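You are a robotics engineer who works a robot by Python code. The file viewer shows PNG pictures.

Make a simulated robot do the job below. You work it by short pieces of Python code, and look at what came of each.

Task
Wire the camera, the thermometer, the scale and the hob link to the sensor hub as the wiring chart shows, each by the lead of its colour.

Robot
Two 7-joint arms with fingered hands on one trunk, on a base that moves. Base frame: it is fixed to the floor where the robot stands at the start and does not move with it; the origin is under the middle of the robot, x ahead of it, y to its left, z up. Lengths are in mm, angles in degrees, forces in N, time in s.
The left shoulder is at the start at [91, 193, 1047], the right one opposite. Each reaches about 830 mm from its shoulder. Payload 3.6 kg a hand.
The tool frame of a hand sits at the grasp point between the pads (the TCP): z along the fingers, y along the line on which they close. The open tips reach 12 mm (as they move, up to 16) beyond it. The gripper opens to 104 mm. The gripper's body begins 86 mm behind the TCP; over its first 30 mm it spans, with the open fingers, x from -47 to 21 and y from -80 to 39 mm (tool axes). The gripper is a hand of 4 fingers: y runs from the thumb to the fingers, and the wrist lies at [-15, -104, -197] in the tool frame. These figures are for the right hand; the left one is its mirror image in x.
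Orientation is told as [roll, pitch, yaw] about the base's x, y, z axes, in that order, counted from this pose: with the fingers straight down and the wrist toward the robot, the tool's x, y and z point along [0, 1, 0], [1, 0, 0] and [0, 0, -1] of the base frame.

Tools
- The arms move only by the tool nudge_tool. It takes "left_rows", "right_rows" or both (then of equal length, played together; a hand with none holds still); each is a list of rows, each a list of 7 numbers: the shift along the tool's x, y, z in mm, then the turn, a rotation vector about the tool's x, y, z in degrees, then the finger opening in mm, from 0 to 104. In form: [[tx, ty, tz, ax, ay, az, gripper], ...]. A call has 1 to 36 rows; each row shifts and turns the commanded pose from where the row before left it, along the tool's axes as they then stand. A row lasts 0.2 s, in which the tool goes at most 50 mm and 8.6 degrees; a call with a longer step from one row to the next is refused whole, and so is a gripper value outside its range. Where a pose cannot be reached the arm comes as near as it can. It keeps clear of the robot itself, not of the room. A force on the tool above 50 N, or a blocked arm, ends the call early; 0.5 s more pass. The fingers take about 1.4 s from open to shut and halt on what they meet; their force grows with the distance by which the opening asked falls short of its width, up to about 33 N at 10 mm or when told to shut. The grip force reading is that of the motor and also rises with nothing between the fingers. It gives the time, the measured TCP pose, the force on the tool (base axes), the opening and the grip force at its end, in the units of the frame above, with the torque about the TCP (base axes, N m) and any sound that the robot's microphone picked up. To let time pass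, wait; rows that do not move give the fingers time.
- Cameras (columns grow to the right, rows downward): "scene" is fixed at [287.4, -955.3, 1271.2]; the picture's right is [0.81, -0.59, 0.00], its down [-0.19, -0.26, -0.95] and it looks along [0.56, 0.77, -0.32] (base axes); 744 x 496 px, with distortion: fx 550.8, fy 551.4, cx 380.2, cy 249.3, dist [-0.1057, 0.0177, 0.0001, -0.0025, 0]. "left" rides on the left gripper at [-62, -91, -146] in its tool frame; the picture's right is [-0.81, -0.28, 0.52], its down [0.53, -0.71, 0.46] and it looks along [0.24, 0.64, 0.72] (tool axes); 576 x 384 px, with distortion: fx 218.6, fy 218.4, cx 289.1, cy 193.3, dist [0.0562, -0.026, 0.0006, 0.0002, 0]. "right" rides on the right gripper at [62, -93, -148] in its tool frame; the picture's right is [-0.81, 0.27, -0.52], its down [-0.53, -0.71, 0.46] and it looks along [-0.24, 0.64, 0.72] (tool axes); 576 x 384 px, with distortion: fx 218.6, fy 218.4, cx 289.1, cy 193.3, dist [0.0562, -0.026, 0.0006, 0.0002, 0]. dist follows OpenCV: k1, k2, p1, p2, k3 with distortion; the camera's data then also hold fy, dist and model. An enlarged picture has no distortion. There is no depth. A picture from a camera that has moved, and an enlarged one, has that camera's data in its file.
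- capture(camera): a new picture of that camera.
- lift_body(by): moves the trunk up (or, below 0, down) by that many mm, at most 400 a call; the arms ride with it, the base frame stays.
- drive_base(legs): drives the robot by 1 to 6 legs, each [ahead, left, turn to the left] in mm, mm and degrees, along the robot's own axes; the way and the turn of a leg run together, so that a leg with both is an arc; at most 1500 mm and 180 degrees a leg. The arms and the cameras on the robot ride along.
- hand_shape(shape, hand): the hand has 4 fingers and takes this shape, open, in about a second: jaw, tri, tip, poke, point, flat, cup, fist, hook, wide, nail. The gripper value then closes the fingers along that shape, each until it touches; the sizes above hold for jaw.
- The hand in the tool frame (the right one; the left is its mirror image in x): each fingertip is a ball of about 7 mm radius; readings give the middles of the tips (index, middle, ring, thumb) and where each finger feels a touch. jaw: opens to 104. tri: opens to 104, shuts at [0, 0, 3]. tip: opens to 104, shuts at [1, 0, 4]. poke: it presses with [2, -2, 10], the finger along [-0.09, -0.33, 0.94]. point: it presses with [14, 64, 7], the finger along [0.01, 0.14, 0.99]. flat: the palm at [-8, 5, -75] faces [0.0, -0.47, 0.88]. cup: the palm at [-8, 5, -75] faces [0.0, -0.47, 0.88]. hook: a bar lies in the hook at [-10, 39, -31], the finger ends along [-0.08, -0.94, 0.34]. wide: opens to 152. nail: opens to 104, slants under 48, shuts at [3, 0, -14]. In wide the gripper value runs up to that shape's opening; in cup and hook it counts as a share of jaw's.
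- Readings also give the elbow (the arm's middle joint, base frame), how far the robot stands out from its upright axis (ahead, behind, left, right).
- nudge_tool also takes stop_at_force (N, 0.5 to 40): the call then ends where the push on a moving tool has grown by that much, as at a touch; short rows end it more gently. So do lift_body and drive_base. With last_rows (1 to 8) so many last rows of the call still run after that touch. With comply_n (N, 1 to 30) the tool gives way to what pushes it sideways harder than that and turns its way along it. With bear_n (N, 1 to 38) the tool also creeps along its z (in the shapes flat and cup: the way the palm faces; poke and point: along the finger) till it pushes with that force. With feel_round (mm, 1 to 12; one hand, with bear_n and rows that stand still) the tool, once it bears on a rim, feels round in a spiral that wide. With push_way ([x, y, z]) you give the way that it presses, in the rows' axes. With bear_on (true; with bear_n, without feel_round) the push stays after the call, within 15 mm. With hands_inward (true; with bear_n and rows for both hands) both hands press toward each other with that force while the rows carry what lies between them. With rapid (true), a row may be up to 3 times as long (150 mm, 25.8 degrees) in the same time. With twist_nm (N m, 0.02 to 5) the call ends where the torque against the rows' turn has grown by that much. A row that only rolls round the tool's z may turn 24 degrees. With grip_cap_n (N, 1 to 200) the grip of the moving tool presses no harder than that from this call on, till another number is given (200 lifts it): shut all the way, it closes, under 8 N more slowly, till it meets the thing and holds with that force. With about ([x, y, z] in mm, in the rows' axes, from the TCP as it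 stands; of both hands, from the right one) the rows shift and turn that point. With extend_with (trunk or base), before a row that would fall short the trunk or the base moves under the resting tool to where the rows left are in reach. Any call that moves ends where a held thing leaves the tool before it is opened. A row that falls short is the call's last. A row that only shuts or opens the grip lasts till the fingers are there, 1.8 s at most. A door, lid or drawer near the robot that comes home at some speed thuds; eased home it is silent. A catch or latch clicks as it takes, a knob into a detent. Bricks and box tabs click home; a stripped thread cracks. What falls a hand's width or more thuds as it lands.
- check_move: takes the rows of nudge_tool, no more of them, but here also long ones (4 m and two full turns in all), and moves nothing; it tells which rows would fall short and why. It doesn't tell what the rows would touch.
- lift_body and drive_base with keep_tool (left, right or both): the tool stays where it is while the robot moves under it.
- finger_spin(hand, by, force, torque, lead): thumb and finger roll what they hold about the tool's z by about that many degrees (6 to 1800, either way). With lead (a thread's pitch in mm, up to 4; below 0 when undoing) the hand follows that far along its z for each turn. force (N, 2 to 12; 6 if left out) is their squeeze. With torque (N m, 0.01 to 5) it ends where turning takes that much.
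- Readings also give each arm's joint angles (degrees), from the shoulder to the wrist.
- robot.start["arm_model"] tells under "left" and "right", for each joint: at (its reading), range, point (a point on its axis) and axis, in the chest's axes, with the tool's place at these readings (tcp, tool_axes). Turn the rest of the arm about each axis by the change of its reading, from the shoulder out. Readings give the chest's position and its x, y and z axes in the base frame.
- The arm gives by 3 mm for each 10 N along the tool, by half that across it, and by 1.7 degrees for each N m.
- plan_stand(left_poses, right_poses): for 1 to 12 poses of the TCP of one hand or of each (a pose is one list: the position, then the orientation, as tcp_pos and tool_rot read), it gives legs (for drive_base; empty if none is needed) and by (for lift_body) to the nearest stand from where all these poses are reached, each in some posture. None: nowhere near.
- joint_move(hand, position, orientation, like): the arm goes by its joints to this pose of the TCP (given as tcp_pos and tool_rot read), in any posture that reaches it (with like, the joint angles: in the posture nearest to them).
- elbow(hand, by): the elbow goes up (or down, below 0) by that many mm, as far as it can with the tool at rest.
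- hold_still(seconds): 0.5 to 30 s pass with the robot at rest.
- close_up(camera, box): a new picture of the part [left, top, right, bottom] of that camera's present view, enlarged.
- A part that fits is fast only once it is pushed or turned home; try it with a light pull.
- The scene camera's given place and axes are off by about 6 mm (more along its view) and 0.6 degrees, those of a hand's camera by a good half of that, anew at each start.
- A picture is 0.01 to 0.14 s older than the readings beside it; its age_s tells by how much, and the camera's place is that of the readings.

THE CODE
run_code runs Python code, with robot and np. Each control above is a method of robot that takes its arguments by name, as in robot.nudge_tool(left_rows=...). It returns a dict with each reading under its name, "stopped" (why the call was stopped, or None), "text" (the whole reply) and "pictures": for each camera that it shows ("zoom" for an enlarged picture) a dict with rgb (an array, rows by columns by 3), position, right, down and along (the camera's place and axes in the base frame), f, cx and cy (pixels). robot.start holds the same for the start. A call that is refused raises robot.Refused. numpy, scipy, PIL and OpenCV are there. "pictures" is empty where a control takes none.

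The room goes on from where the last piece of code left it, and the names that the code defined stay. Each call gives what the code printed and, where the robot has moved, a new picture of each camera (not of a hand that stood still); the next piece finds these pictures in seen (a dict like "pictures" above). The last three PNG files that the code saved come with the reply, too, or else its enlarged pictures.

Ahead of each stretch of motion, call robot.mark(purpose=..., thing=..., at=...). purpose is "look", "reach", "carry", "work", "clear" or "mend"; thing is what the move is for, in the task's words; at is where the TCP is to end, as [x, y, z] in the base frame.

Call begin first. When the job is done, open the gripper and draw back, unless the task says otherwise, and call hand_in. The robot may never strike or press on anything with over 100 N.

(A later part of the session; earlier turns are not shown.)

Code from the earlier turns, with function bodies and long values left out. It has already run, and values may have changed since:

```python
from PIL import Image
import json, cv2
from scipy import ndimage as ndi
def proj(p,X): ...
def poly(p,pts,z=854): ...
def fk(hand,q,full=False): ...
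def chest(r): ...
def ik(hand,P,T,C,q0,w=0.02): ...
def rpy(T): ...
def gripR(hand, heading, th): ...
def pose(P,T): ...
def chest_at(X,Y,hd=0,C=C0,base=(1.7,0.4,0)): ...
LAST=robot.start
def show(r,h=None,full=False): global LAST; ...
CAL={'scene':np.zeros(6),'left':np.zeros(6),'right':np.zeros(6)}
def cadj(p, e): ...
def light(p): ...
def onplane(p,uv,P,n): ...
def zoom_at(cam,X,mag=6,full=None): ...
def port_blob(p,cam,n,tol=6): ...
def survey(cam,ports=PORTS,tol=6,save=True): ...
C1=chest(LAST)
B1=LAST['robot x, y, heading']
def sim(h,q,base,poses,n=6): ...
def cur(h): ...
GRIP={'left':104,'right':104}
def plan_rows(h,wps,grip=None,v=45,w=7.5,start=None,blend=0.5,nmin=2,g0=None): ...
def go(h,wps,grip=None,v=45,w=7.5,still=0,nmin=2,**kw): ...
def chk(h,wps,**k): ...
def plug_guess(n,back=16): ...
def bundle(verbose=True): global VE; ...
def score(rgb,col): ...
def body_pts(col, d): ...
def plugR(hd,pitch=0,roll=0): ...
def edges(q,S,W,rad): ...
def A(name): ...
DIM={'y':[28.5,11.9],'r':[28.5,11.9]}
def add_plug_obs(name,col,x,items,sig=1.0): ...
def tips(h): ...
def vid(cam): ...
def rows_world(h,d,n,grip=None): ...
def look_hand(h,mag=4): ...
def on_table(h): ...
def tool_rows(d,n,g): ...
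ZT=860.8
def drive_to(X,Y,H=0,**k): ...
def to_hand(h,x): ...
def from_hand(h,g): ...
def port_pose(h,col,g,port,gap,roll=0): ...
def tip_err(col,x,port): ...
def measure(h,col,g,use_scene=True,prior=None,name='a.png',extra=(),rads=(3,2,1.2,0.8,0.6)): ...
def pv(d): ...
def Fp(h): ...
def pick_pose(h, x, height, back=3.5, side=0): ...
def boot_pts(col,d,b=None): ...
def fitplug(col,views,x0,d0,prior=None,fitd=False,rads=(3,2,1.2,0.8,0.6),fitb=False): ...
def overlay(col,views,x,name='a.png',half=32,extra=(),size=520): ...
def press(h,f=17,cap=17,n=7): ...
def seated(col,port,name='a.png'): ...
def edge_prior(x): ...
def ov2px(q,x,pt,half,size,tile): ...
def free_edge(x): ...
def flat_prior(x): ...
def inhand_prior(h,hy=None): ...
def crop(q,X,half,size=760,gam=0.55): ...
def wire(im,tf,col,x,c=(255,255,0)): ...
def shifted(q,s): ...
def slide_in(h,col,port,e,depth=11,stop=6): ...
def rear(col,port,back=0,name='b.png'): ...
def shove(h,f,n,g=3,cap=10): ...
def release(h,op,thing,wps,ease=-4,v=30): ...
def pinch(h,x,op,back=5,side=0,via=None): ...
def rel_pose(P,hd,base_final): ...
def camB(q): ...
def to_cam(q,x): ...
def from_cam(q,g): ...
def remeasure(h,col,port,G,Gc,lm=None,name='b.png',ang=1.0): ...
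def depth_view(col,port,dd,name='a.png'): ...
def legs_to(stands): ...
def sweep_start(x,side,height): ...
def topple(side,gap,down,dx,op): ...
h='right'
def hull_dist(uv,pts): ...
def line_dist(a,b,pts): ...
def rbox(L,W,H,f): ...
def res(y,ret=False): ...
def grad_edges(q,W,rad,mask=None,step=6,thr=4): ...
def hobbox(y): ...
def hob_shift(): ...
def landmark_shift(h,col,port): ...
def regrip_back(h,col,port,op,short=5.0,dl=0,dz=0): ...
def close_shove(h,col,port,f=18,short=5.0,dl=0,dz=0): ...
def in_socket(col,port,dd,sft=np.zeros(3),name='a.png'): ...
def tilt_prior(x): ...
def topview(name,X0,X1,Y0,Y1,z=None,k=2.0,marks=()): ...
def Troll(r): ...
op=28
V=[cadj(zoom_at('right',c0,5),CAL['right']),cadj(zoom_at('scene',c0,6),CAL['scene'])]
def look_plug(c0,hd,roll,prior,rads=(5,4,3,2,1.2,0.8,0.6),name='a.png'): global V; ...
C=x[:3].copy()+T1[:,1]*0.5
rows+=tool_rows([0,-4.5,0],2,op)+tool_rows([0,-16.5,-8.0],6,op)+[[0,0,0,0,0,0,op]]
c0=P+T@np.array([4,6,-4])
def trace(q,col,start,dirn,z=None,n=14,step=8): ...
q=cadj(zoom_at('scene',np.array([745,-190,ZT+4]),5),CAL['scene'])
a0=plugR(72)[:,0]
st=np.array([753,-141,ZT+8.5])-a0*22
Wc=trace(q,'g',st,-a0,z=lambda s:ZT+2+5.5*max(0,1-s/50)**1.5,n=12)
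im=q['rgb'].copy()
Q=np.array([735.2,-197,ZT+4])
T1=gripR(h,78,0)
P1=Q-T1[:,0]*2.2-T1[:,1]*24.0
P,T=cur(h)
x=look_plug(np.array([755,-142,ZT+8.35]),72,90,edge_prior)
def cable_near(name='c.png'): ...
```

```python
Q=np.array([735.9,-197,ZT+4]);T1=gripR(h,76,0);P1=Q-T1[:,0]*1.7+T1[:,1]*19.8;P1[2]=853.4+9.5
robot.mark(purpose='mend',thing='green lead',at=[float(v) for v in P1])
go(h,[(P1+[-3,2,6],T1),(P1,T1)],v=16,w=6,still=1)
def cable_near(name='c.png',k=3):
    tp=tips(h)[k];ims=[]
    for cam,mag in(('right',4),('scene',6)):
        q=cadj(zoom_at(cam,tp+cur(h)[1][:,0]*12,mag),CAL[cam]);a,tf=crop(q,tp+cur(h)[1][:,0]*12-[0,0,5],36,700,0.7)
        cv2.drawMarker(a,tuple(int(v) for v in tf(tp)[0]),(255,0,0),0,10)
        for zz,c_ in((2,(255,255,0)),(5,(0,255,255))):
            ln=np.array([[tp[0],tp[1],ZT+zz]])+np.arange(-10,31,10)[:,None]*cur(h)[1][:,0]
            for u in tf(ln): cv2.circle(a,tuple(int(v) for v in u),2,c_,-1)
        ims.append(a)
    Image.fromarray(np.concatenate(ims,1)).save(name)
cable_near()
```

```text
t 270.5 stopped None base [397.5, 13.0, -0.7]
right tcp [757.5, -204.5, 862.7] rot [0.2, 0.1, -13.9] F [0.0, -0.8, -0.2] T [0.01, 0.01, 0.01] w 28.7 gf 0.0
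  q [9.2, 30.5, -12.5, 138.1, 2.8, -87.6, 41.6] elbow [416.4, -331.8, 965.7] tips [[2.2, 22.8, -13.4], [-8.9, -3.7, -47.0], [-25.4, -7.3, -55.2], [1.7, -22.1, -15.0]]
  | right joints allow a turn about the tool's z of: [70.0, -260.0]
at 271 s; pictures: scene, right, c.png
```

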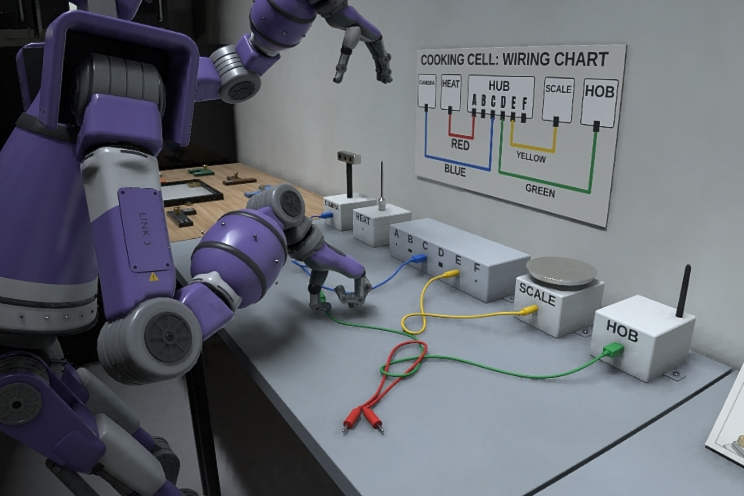

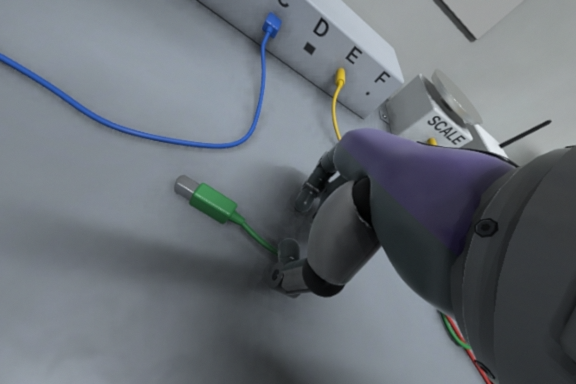

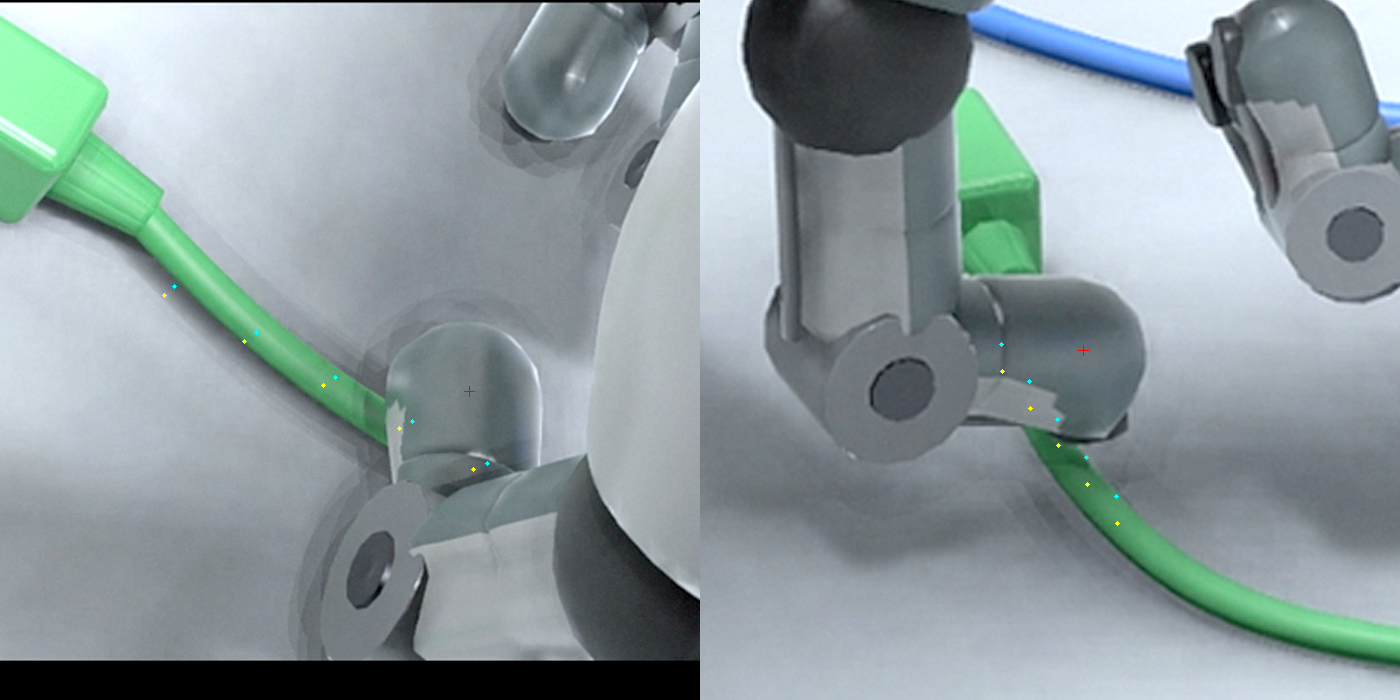

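```python
P,T=cur(h);robot.mark(purpose='work',thing='green lead',at=[float(v) for v in P+T@np.array([0,6,6])])
robot.nudge_tool(right_rows=[[0,-2.5,2.5,0,0,0,op]])
r=show(robot.nudge_tool(right_rows=[[0,0,0,0,0,0,op]]*4+[[0,1.7,0,0,0,0,op]]*5,bear_n=3),h)
def look2(c0,hd,roll,prior,name='a.png',rads=(6,4,3,2,1.2,0.8,0.6)):
    global V
    V=[cadj(zoom_at('right',c0,4),CAL['right']),cadj(zoom_at('scene',c0,6),CAL['scene'])]
    x=fitplug('g',V[:1],np.r_[c0,hd,0,roll],DIM['g'],prior=prior,rads=rads);print(x[:6],fitplug.n,'in hand',to_hand(h,x)['c'])
    m=c0-plugR(hd)[:,0]*18
    a,tf=crop(V[0],m,55,700,0.7);b,tf2=crop(V[1],m,55,700,0.7);wire(a,tf,'g',x)
    Image.fromarray(np.concatenate([a,b],1)).save(name);return x
x=look2(np.array([766,-143,ZT+5.85]),72,0,flat_prior)
```

```text
t 273.8 stopped None base [397.5, 13.0, -0.7]
right tcp [761.3, -205.1, 855.1] rot [0.2, 0.1, -13.9] F [-1.1, -0.7, 3.7] T [-0.01, 0.06, 0.0] w 29.0 gf 0.0
  q [9.7, 30.0, -12.8, 136.2, 2.5, -86.3, 41.4] elbow [418.1, -329.1, 958.6] tips [[2.2, 22.8, -13.4], [-8.9, -3.7, -47.0], [-25.4, -7.3, -55.2], [1.7, -22.1, -15.0]]
  | right joints allow a turn about the tool's z of: [80.0, -260.0]
[ 756.03 -139.62  866.71   80.2     0.06   -0.02] [(0, 0, 87), (0, 1, 36)] in hand [ 62.34 -20.87 -11.36]
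at 275 s; pictures: scene, right, a.png
```

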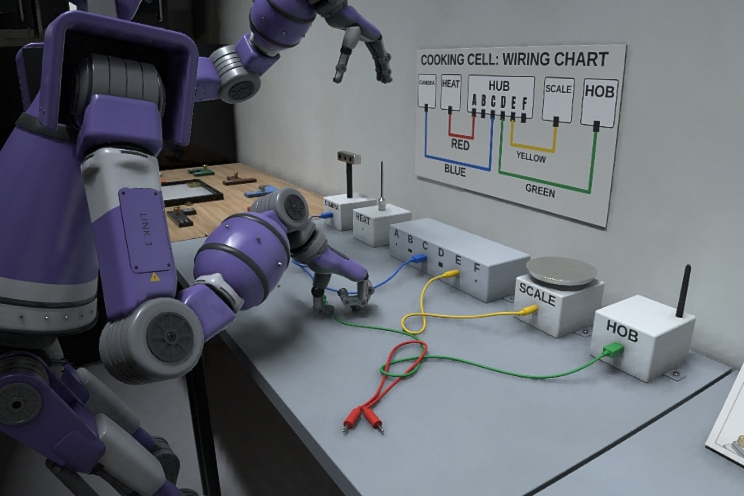

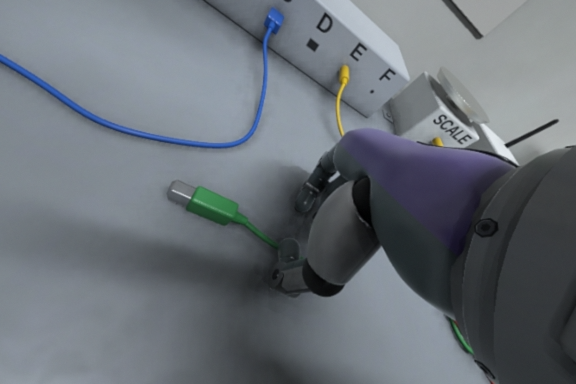

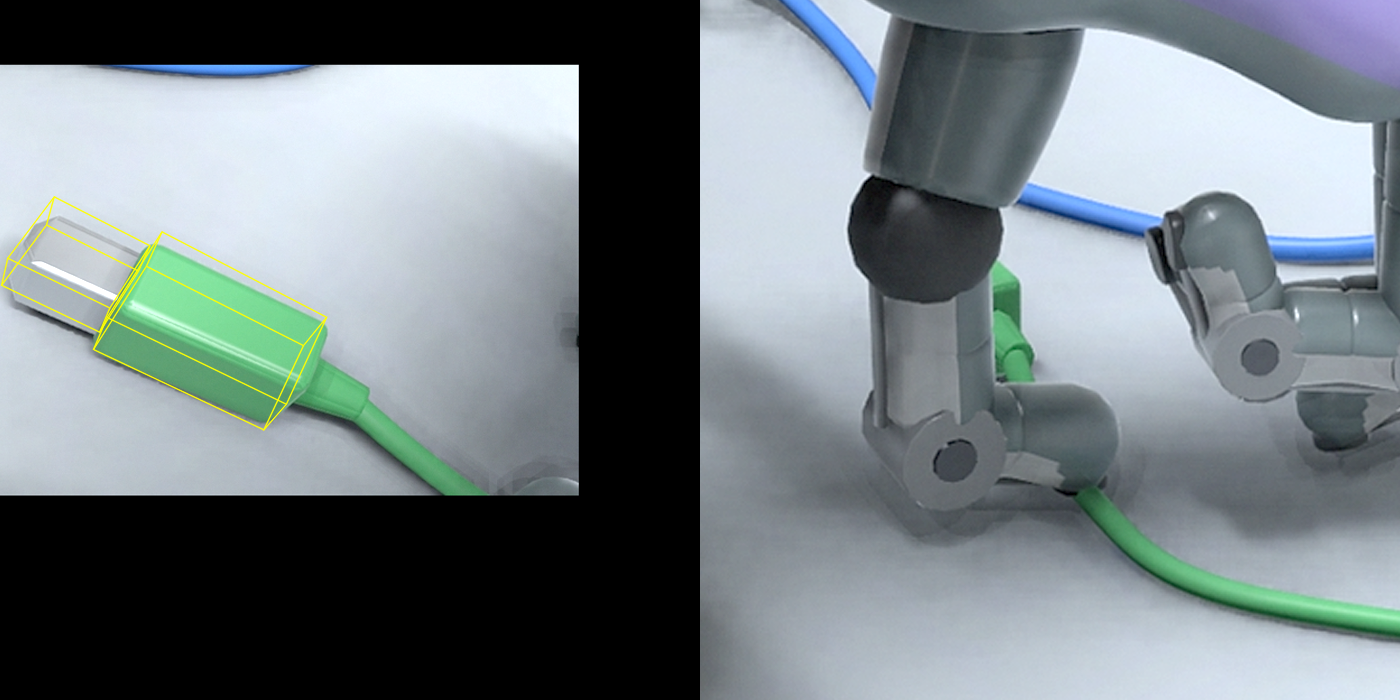

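```python
x=look2(np.array([756,-140,ZT+8.35]),80,90,edge_prior)
print(C1,B1)
def Troll2(hand,hd,th,rho):
    T=gripR(hand,hd+(180 if hand=='left' else 0),th);return plugR(hd,0,rho)@plugR(hd).T@T
qL=np.array(LAST['left_joint angles']);qR=np.array(LAST['right_joint angles']);base=(397.5,13,-0.7)
hd=80;a=plugR(hd)[:,0];ballL=np.array([-2.3,-1,-14.2])
T0=Troll2('left',hd,25,0);P0=x[:3]+a*21+[0,0,2]-T0@ballL;print(P0,rpy(T0))
for rho in(-60,-90,45,60):
    print('rho',rho);H=np.array([810,-140,ZT+120]);T1=Troll2('left',hd,25,rho);P1=H+a*21-T1@ballL
    sim('left',qL,base,[('pre',P0+[0,30,80],T0),('pick',P0,T0),('up',P0+[10,0,50],T0),('roll',P1,T1)])
    T2=Troll2('right',hd,0,rho+(90 if rho<0 else -90));P2=H-T2@np.array([9,-1,-13.5])
    sim('right',qR,base,[('take',P2,T2)])
```

```text
[ 753.86 -139.35  869.15   82.71    0.2    89.95] [(0, 0, 169), (0, 1, 40)] in hand [ 62.08 -23.04 -13.79]
(array([  32.9,   -0.1, 1245.7]), array([[ 0.93,  0.  ,  0.36],
       [ 0.  ,  1.  ,  0.  ],
       [-0.36,  0.  ,  0.93]])) [1.7, 0.4, 0.0]
[ 757.82 -122.7   857.31] [-25.   0. -10.]
rho -60
(397.5, 13, -0.7) pre maxerr 0.0 minmargin 1 [ 64.  23. -74. 128.  18. -82.  87.] elbow [ 660.  298. 1025.] min z 1025
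(397.5, 13, -0.7) pick maxerr 0.0 minmargin 18 [ 58.  19. -80. 115.   8. -71.  88.] elbow [637. 277. 998.] min z 998
(397.5, 13, -0.7) up maxerr 0.0 minmargin 24 [ 63.  18. -76. 120.  14. -78.  87.] elbow [ 658.  272. 1014.] min z 1001
(397.5, 13, -0.7) roll maxerr 0.0 minmargin 21 [ 56.  22. -89. 112. -65. -60. 107.] elbow [623. 293. 993.] min z 993
(397.5, 13, -0.7) take maxerr 0.1 minmargin 0 [  65.   38.  -40.  116.   56. -115.   61.] elbow [ 636. -361. 1067.] min z 960
rho -90
(397.5, 13, -0.7) pre maxerr 0.0 minmargin 1 [ 64.  23. -74. 128.  18. -82.  87.] elbow [ 660.  298. 1025.] min z 1025
(397.5, 13, -0.7) pick maxerr 0.0 minmargin 18 [ 58.  19. -80. 115.   8. -71.  88.] elbow [637. 277. 998.] min z 998
(397.5, 13, -0.7) up maxerr 0.0 minmargin 24 [ 63.  18. -76. 120.  14. -78.  87.] elbow [ 658.  272. 1014.] min z 1001
(397.5, 13, -0.7) roll maxerr 0.1 minmargin 21 [  60.   16. -100.   88. -101.  -75.  130.] elbow [641. 261. 997.] min z 989
(397.5, 13, -0.7) take maxerr 0.0 minmargin 2 [  37.   22.  -21.  138.    7. -113.   38.] elbow [ 552. -289.  965.] min z 957
rho 45
(397.5, 13, -0.7) pre maxerr 0.0 minmargin 1 [ 64.  23. -74. 128.  18. -82.  87.] elbow [ 660.  298. 1025.] min z 1025
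(397.5, 13, -0.7) pick maxerr 0.0 minmargin 18 [ 58.  19. -80. 115.   8. -71.  88.] elbow [637. 277. 998.] min z 998
(397.5, 13, -0.7) up maxerr 0.0 minmargin 24 [ 63.  18. -76. 120.  14. -78.  87.] elbow [ 658.  272. 1014.] min z 1001
(397.5, 13, -0.7) roll maxerr 0.0 minmargin 19 [ 80.   5. -60.  83.  69. -96.  74.] elbow [ 725.  205. 1088.] min z 1026
(397.5, 13, -0.7) take maxerr 0.0 minmargin 2 [  4.  22. -26. 140. -49. -55.  54.] elbow [ 380. -287.  951.] min z 951
rho 60
(397.5, 13, -0.7) pre maxerr 0.0 minmargin 1 [ 64.  23. -74. 128.  18. -82.  87.] elbow [ 660.  298. 1025.] min z 1025
(397.5, 13, -0.7) pick maxerr 0.0 minmargin 18 [ 58.  19. -80. 115.   8. -71.  88.] elbow [637. 277. 998.] min z 998
(397.5, 13, -0.7) up maxerr 0.0 minmargin 24 [ 63.  18. -76. 120.  14. -78.  87.] elbow [ 658.  272. 1014.] min z 1001
(397.5, 13, -0.7) roll maxerr 0.0 minmargin 13 [  82.   -0.  -58.   67.   79. -102.   70.] elbow [ 730.  176. 1101.] min z 1028
(397.5, 13, -0.7) take maxerr 0.8 minmargin 0 [ 14.  24. -26. 144. -27. -76.  42.] elbow [ 434. -294.  946.] min z 946
at 275 s; pictures: a.png
```

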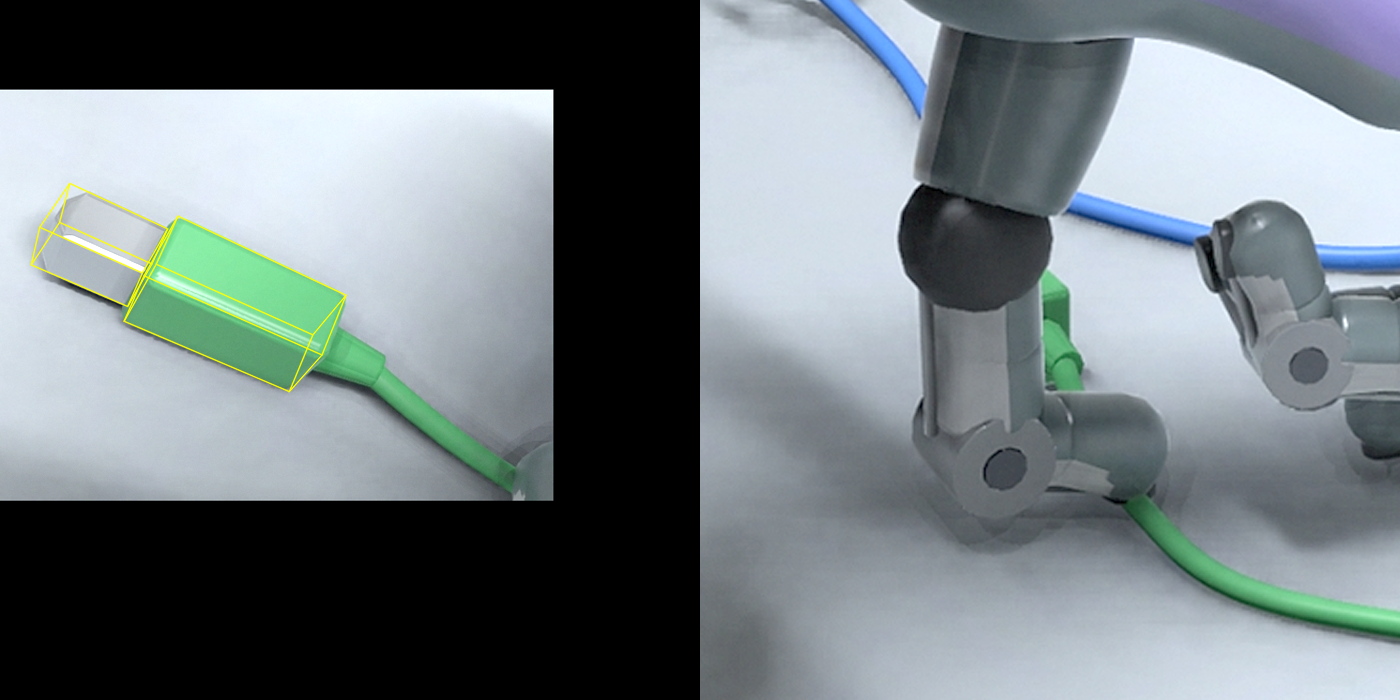

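```python
hd=82.5;a=plugR(hd)[:,0]
T0=Troll2('left',hd,25,0);P0=x[:3]+a*21.2+[0,0,2.5]-T0@ballL
Pw=np.array([850,-290,975]);Tw=gripR('right',68,0)
for rho,H,hh in((55,np.array([850,-130,ZT+105]),82),(50,np.array([850,-130,ZT+100]),75),(55,np.array([860,-130,ZT+100]),70),(60,np.array([850,-110,ZT+100]),70)):
    print('rho',rho,H,hh);a2=plugR(hh)[:,0];T1=Troll2('left',hh,25,rho);P1=H+a2*21-T1@ballL
    sim('left',np.array([63,18,-76,120,14,-78,87.]),base,[('roll',P1,T1)])
    T2=Troll2('right',hh,0,rho-90);P2=H-T2@np.array([9,-1,-13.5])
    sim('right',qR,base,[('wait',Pw,Tw),('above',P2-T2[:,2]*35,T2),('take',P2,T2)])
P,T=cur('right')
chk('right',[(P+[2,-3,22],T),(Pw,Tw)],grip=26)
chk('left',[(P0+[20,60,110],T0),(P0+[0,4,22],T0)],grip=20)
```

```text
rho 55 [ 850.  -130.   965.8] 82
(397.5, 13, -0.7) roll maxerr 0.0 minmargin 18 [ 84.   0. -58.  61.  75. -97.  64.] elbow [ 733.  177. 1107.] min z 1029
(397.5, 13, -0.7) wait maxerr 0.0 minmargin 8 [  36.   36.   -4.  127.   20. -104.   39.] elbow [ 536. -364. 1001.] min z 966
(397.5, 13, -0.7) above maxerr 0.0 minmargin 2 [ 20.  28. -32. 142. -30. -75.  49.] elbow [ 464. -315.  956.] min z 956
(397.5, 13, -0.7) take maxerr 0.0 minmargin 3 [ 20.  28. -32. 135. -30. -69.  52.] elbow [ 462. -315.  956.] min z 956
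rho 50 [ 850.  -130.   960.8] 75
(397.5, 13, -0.7) roll maxerr 0.0 minmargin 20 [ 84.  -0. -60.  61.  74. -95.  56.] elbow [ 734.  175. 1111.] min z 1030
(397.5, 13, -0.7) wait maxerr 0.0 minmargin 8 [  36.   36.   -4.  127.   20. -104.   39.] elbow [ 536. -364. 1001.] min z 966
(397.5, 13, -0.7) above maxerr 0.0 minmargin 3 [ 20.  26. -39. 138. -46. -77.  56.] elbow [ 459. -300.  949.] min z 949
(397.5, 13, -0.7) take maxerr 0.0 minmargin 7 [ 20.  26. -37. 131. -45. -71.  60.] elbow [ 461. -301.  949.] min z 949
rho 55 [ 860.  -130.   960.8] 70
(397.5, 13, -0.7) roll maxerr 0.1 minmargin 15 [ 90.  -8. -61.  41.  76. -98.  44.] elbow [ 738.  133. 1139.] min z 1033
(397.5, 13, -0.7) wait maxerr 0.0 minmargin 8 [  36.   36.   -4.  127.   20. -104.   39.] elbow [ 536. -364. 1001.] min z 966
(397.5, 13, -0.7) above maxerr 0.0 minmargin 5 [ 28.  23. -41. 136. -41. -88.  55.] elbow [ 498. -285.  948.] min z 948
(397.5, 13, -0.7) take maxerr 0.0 minmargin 9 [ 26.  23. -39. 130. -41. -81.  58.] elbow [ 491. -286.  947.] min z 947
rho 60 [ 850.  -110.   960.8] 70
(397.5, 13, -0.7) roll maxerr 0.1 minmargin 13 [  89.   -6.  -61.   42.   79. -102.   45.] elbow [ 739.  144. 1135.] min z 1033
(397.5, 13, -0.7) wait maxerr 0.0 minmargin 8 [  36.   36.   -4.  127.   20. -104.   39.] elbow [ 536. -364. 1001.] min z 966
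(397.5, 13, -0.7) above maxerr 0.0 minmargin 5 [ 32.  20. -44. 136. -38. -96.  53.] elbow [ 519. -271.  948.] min z 948
(397.5, 13, -0.7) take maxerr 0.0 minmargin 8 [ 28.  20. -41. 131. -38. -88.  55.] elbow [ 503. -271.  944.] min z 944
every row is in reach
right fingertips at the last pose, as now bent (base frame): [[871.0, -297.0, 989.0], [843.0, -297.0, 1022.0], [834.0, -311.0, 1030.0], [831.0, -281.0, 989.0]]
every row is in reach
left fingertips at the last pose, as now bent (base frame): [[813.0, -135.0, 880.0], [816.0, -120.0, 872.0], [819.0, -103.0, 868.0], [698.0, -114.0, 878.0]]
at 275 s; pictures: scene
```

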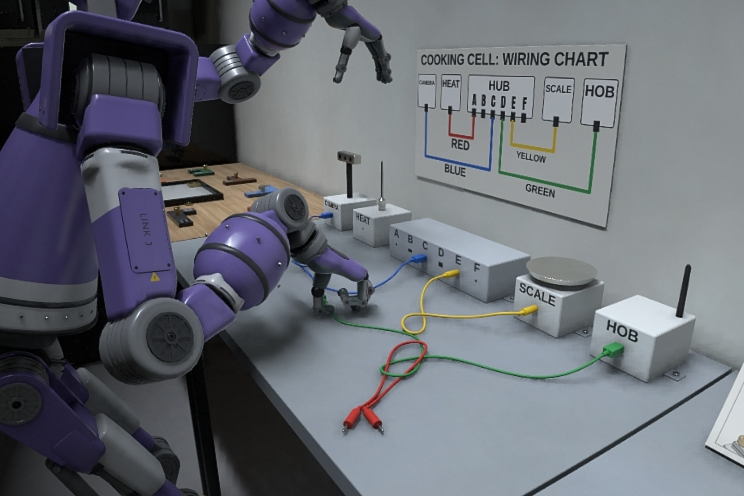

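```python
robot.mark(purpose='mend',thing='green lead',at=[float(v) for v in P0+[0,4,20]])
show(robot.hand_shape(shape='nail',hand='left'),'left');GRIP['left']=20
P,T=cur('right')
rr=plan_rows('right',[(P+[2,-3,22],T),(Pw,Tw)],grip=26,v=35);GRIP['right']=26
rl=plan_rows('left',[(P0+[20,60,110],T0),(P0+[0,4,20],T0)],grip=20,v=38)+[[0,0,0,0,0,0,20]]
print(len(rr),len(rl));rr+=[[0,0,0,0,0,0,26]]*(len(rl)-len(rr))
show(robot.nudge_tool(left_rows=rl,right_rows=rr))
def look3(c0,hd,pitch,roll,prior,cams=('left','scene'),name='a.png',rads=(5,4,3,2,1.2,0.8,0.6),fitn=None,half=34):
    global V
    V=[cadj(zoom_at(c,c0+plugR(hd)[:,0]*6,6 if c=='scene' else 4),CAL[c]) for c in cams]
    x=fitplug('g',V[:fitn],np.r_[c0,hd,pitch,roll],DIM['g'],prior=prior,rads=rads);print(x[:6],fitplug.n)
    ims=[]
    for q in V:
        a,tf=crop(q,x[:3]+plugR(*x[3:6])[:,0]*6,half,640 if len(V)<3 else 520,0.7);wire(a,tf,'g',x)
        for hh in('left','right'):
            for t_ in tips(hh)[[0,3]]: cv2.drawMarker(a,tuple(int(v) for v in np.clip(tf(t_)[0],-999,9999)),(255,0,0),0,10)
        ims.append(a)
    Image.fromarray(np.concatenate(ims,1)).save(name)
    R=plugR(*x[3:6])
    for hh in('left','right'): print(hh,'index, thumb in plug frame',np.round((tips(hh)[[0,3]]-x[:3])@R,1).tolist())
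    return x
x=look3(x[:3],82,0,90,edge_prior)
```

```text
t 275.5 stopped None base [397.5, 13.0, -0.7]
left tcp [944.1, -10.1, 1248.1] rot [0.0, 0.0, -0.7] F [-0.3, 0.5, 0.2] T [0.0, 0.03, -0.04] w 103.3 gf 0.1
  q [112.0, 5.4, -48.4, 83.8, 44.8, -115.1, 53.7] elbow [764.3, 208.8, 1257.2] tips [[0.2, 58.5, 3.3], [9.3, -4.2, -45.7], [25.9, -8.6, -51.3], [0.0, -59.6, 1.7]]
7 14
t 278.7 stopped None base [397.5, 13.0, -0.7]
left tcp [758.7, -121.9, 877.0] rot [-25.0, 0.0, -7.7] F [-0.1, -1.1, -1.3] T [0.02, -0.01, 0.04] w 21.4 gf 0.1
  q [66.3, 18.5, -85.3, 118.0, 10.1, -75.9, 96.6] elbow [666.7, 273.8, 1020.9] tips [[-2.8, 18.1, -13.8], [9.0, -4.6, -46.8], [24.9, -6.5, -54.7], [-3.3, -18.0, -15.3]]
right tcp [849.7, -289.0, 973.6] rot [-0.2, 0.0, -22.1] F [-0.6, -0.4, -0.6] T [0.03, -0.01, -0.02] w 26.2 gf 0.1
  q [36.1, 34.2, -2.1, 127.5, 19.0, -104.8, 36.3] elbow [538.2, -353.2, 990.6] tips [[1.9, 20.2, -13.5], [-8.9, -3.7, -47.0], [-25.4, -7.3, -55.2], [1.9, -21.3, -14.7]]
  | left joints allow a turn about the tool's z of: [240.0, -90.0]
  | right joints allow a turn about the tool's z of: [20.0, -230.0]
[ 755.44 -138.57  869.12   84.84   -0.02   89.82] [(0, 0, 102), (0, 1, 27), (1, 0, 75), (1, 1, 7)]
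left index, thumb in plug frame [[19.4, 21.5, 20.0], [21.2, 23.2, -16.0]]
right index, thumb in plug frame [[-145.4, 117.5, 127.7], [-133.3, 118.9, 88.0]]
at 279 s; pictures: scene, right, left, a.png
```

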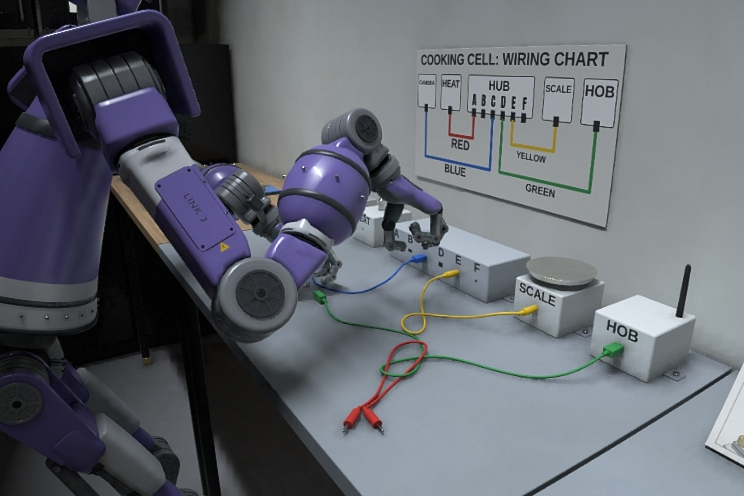

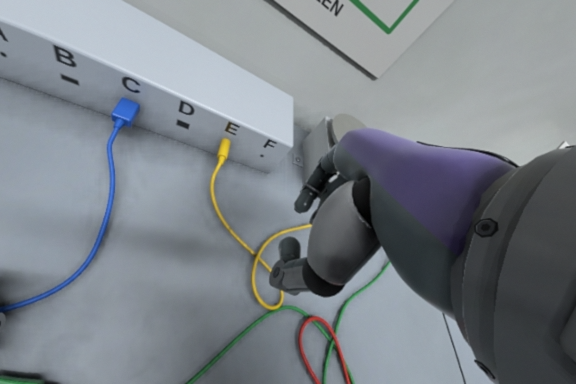

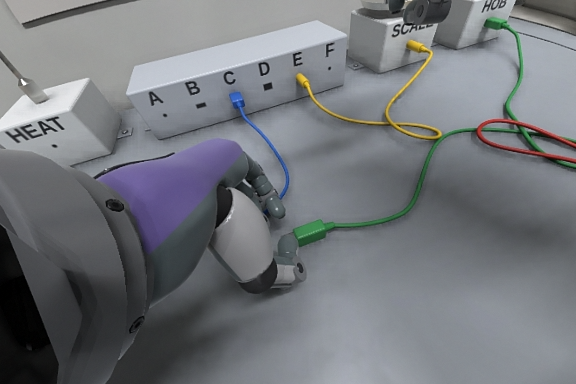

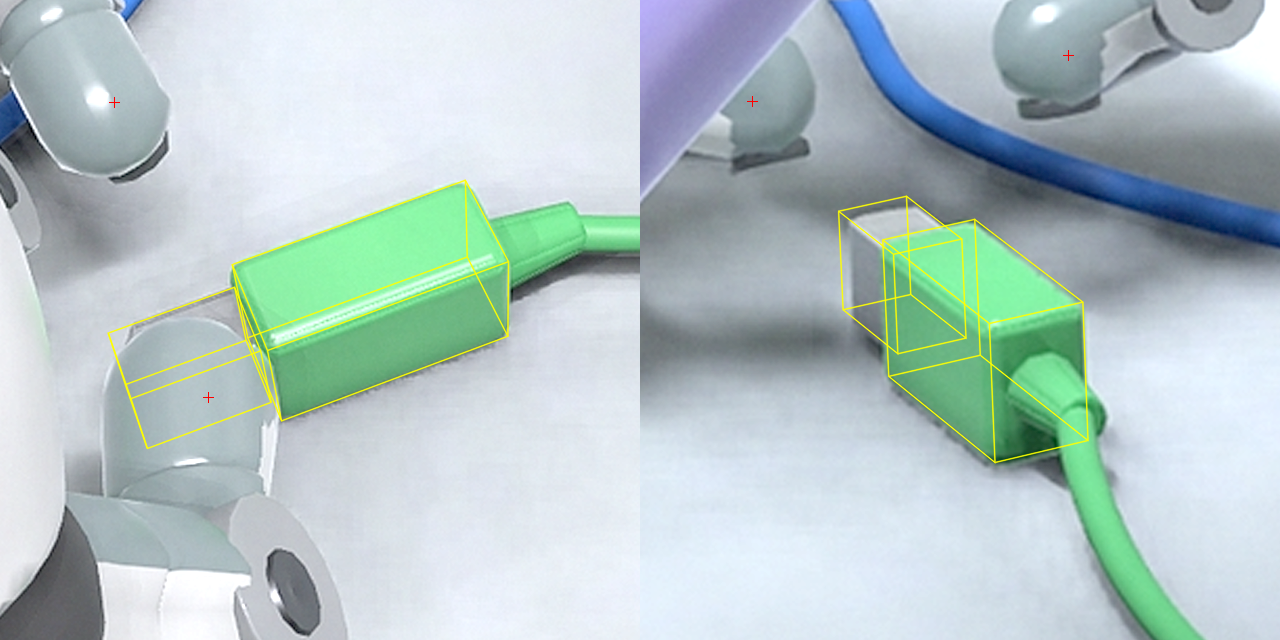

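```python
hd=84.8;a=plugR(hd)[:,0];T0=Troll2('left',hd,25,0);P,T=cur('left')
mid=np.array([-3.05,0.05,-14.55]);P0=x[:3]+a*21.0+[0,0,2.2]+T0[:,1]*0.8-T0@mid
robot.mark(purpose='reach',thing='green lead',at=[float(v) for v in P0])
rows=plan_rows('left',[(P0,T0)],grip=20,v=7)+[[0,0,0,0,0,0,20]]+[[0,0,0,0,0,0,0]]*2;GRIP['left']=0
show(robot.nudge_tool(left_rows=rows,grip_cap_n=8),'left')
x=look3(x[:3],hd,0,90,lambda x:[(x[2]-ZT-8.35)/0.5,x[4]/1.5,(x[5]-90)/3])
```

```text
t 282.6 stopped None base [397.5, 13.0, -0.7]
left tcp [756.2, -119.4, 857.6] rot [-24.9, 0.0, -5.1] F [0.1, 0.2, 0.1] T [-0.04, 0.04, 0.02] w 3.9 gf 7.7
  q [64.3, 18.3, -86.8, 116.4, 6.2, -75.9, 99.6] elbow [661.9, 274.5, 1016.0] tips [[-4.1, 8.1, -12.7], [7.6, -4.2, -54.1], [24.5, -7.2, -62.5], [-3.2, -10.6, -14.9]]
  | left_mean force: [0.26, -0.02, 0.22]
  | left_touch: [[-0.9, 2.1, -10.8], -, -, [-1.7, -5.8, -11.9]]
  | right_mean force: [0.25, -0.22, -0.01]
  | left joints allow a turn about the tool's z of: [260.0, -90.0]
[ 751.18 -137.74  869.17   81.95    0.11   91.89] [(0, 0, 131), (0, 1, 32), (1, 0, 75), (1, 1, 5)]
left index, thumb in plug frame [[20.9, 2.0, 10.4], [21.7, 3.0, -8.5]]
right index, thumb in plug frame [[-138.7, 122.4, 134.8], [-128.6, 122.3, 94.5]]
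at 283 s; pictures: scene, left, a.png
```

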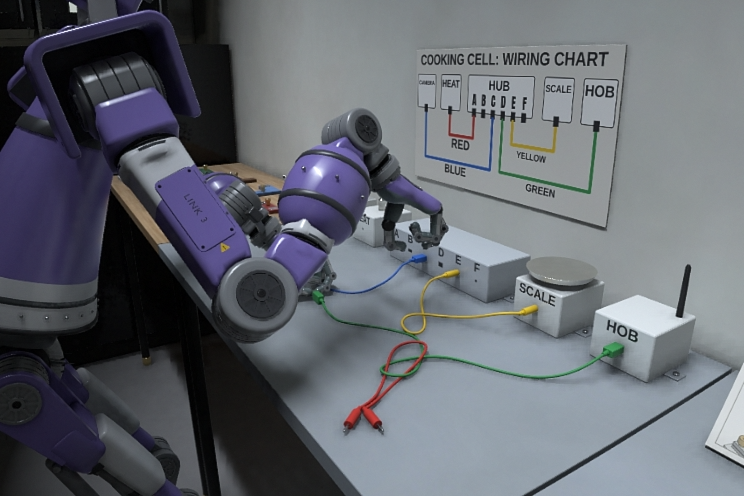

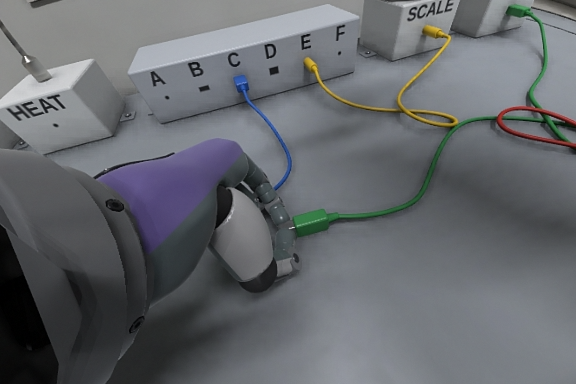

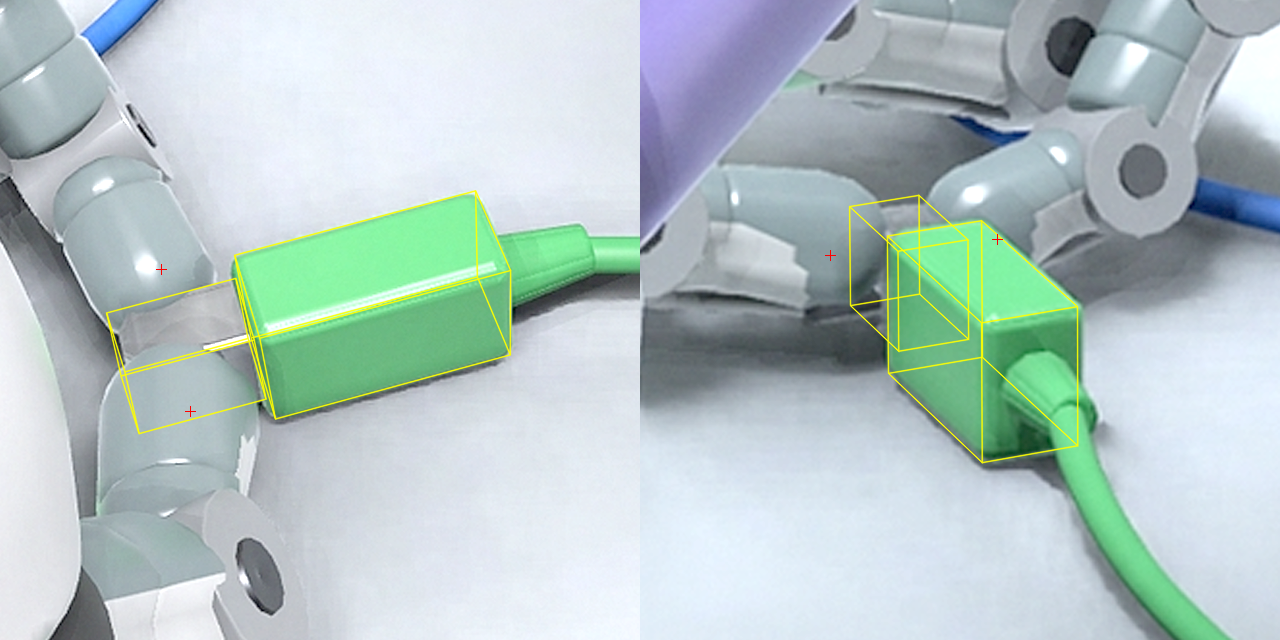

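```python
GL=to_hand('left',x)
def pose_for(G,c,hd,pitch,roll):
    T=plugR(hd,pitch,roll)@G['R'].T;return np.array(c,float)-T@G['c'],T
P,T=cur('left');H=np.array([858,-125,ZT+100])
wp=[(P+[2,0,25],T),pose_for(GL,[800,-132,ZT+75],79,0,112),pose_for(GL,H,74,0,145)]
chk('left',wp)
robot.mark(purpose='carry',thing='green lead',at=[float(v) for v in wp[-1][0]])
go('left',wp,v=22,w=6,still=1,grip_cap_n=9)
x0=from_hand('left',GL);print(x0[:6])
x=look3(x0[:3],x0[3],x0[4],x0[5],lambda y:[(y[5]-x0[5])/2]+list((y[:3]+plugR(*y[3:6])[:,0]*21-x0[:3]-plugR(*x0[3:6])[:,0]*21)/1.5),cams=('left','scene','right'))
```

```text
every row is in reach
left fingertips at the last pose, as now bent (base frame): [[871.0, -107.0, 954.0], [900.0, -84.0, 986.0], [902.0, -66.0, 987.0], [861.0, -103.0, 970.0]]
t 289.3 stopped None base [397.5, 13.0, -0.7]
left tcp [856.9, -103.3, 953.6] rot [-21.6, 52.8, -11.3] F [0.2, 0.3, -0.3] T [-0.01, -0.01, -0.03] w 4.3 gf 8.6
  q [89.2, -1.8, -64.0, 53.8, 78.2, -96.0, 55.5] elbow [742.6, 167.2, 1126.5] tips [[-5.0, 7.3, -14.2], [8.0, -3.0, -58.5], [24.4, -3.3, -65.1], [-3.2, -10.6, -14.9]]
  | left_touch: [[-3.2, 2.6, -12.3], -, -, [-2.0, -5.4, -13.6]]
  | left joints allow a turn about the tool's z of: [70.0, -30.0]
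[ 859.29 -123.51  962.62   74.2    -0.29  144.76]
[ 856.13 -123.13  963.4    70.58   -0.68  142.34] [(0, 0, 114), (0, 1, 30), (1, 0, 39), (2, 0, 131), (2, 1, 50)]
left index, thumb in plug frame [[21.9, 4.3, 11.2], [22.1, 4.3, -6.8]]
right index, thumb in plug frame [[-157.7, 68.1, 25.4], [-155.8, 36.0, -0.9]]
at 289 s; pictures: scene, left, a.png
```

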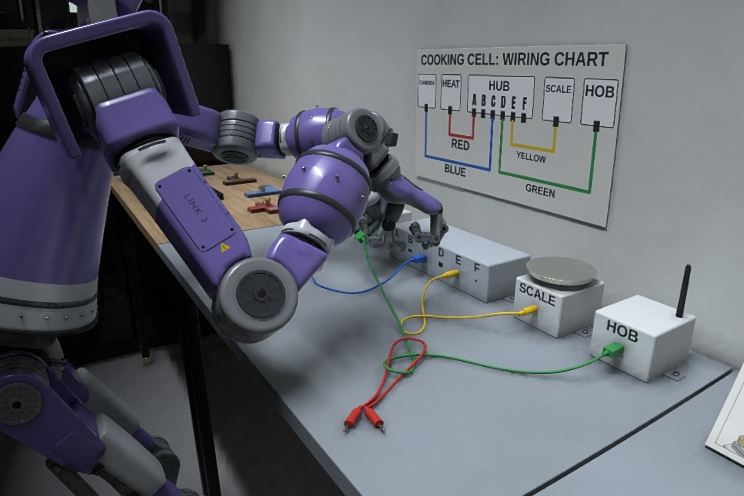

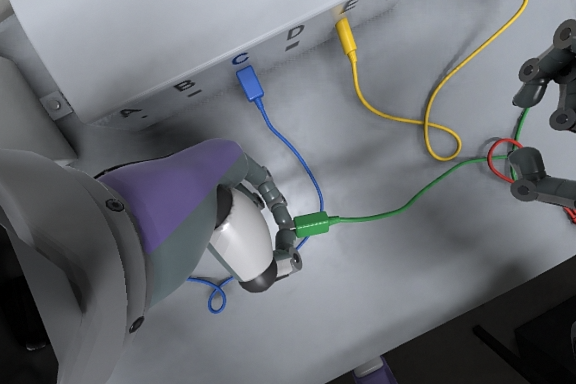

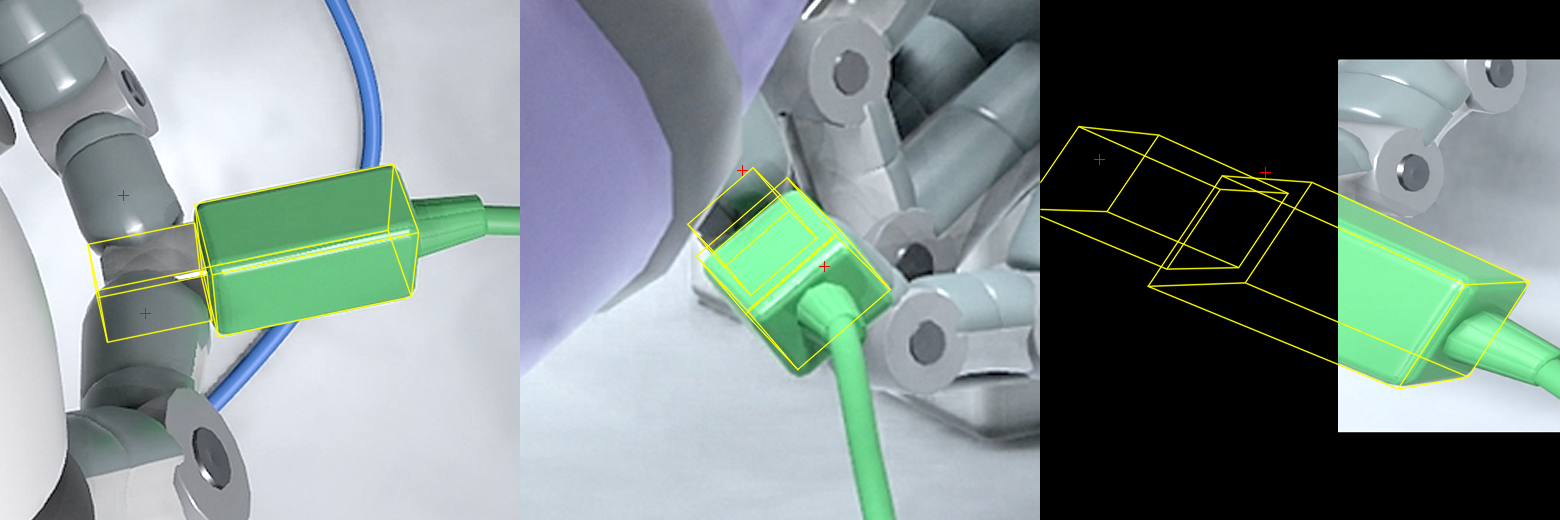

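```python
h='right';G0=dict(c=np.array([9,-1,-13.0]),R=np.diag([1,-1,-1.]),d=np.array(DIM['g']))
P2,T2=pose_for(G0,x[:3],x[3],x[4],x[5]-180)
wp=[(P2-T2[:,2]*32-T2[:,0]*45,T2),(P2-T2[:,2]*20-T2[:,0]*8,T2)]
chk(h,wp+[(P2,T2)],grip=28)
```

```text
every row is in reach
right fingertips at the last pose, as now bent (base frame): [[869.0, -136.0, 978.0], [829.0, -134.0, 989.0], [817.0, -146.0, 994.0], [838.0, -126.0, 954.0]]
at 289 s; pictures: scene
```

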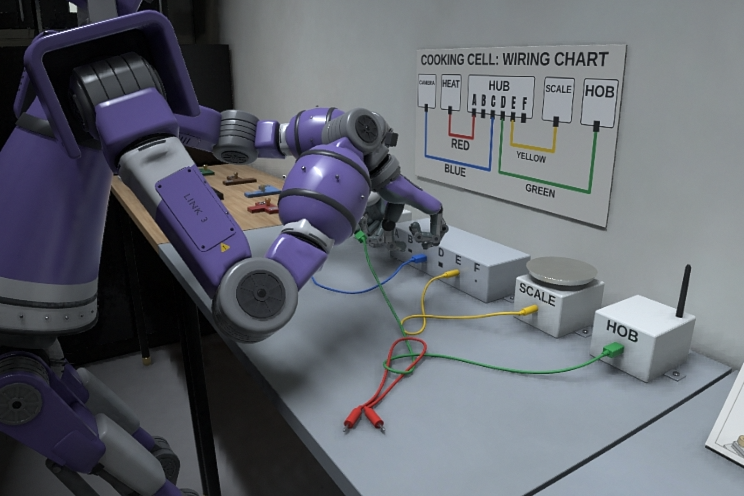

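```python
robot.mark(purpose='reach',thing='green lead',at=[float(v) for v in P2])
rows=plan_rows(h,wp,grip=28,v=28,w=6.5)
rows+=plan_rows(h,[(P2-T2[:,0]*1.0,T2)],start=wp[-1],grip=28,v=8)+[[0,0,0,0,0,0,28]];GRIP[h]=28
show(robot.nudge_tool(right_rows=rows),h)
xo=x.copy()
x=look3(xo[:3],xo[3],xo[4],xo[5],lambda y:[(y[5]-xo[5])/2]+list((y[:3]-xo[:3])/2),cams=('right','left','scene'),fitn=2)
```

```text
t 292.2 stopped None base [397.5, 13.0, -0.7]
right tcp [861.3, -137.1, 955.4] rot [-1.2, -37.8, -18.8] F [0.3, -0.5, 0.0] T [-0.02, 0.01, -0.02] w 28.0 gf 0.0
  q [22.8, 20.6, -37.1, 130.5, -46.0, -77.6, 55.7] elbow [475.1, -270.9, 936.5] tips [[1.4, 21.6, -13.3], [-8.9, -3.7, -47.0], [-25.4, -7.3, -55.2], [1.9, -22.3, -14.9]]
  | left_touch: [[-4.4, 2.4, -12.8], -, -, [-2.6, -4.4, -14.6]]
  | right joints allow a turn about the tool's z of: [70.0, -220.0]
[ 857.87 -122.89  958.32   72.64    5.88  144.85] [(0, 0, 73), (0, 1, 23), (1, 0, 75)]
left index, thumb in plug frame [[21.8, 5.1, 8.2], [22.9, 5.2, -9.1]]
right index, thumb in plug frame [[-8.9, 26.0, -8.4], [-10.1, -17.9, -7.9]]
at 292 s; pictures: scene, right, a.png
```

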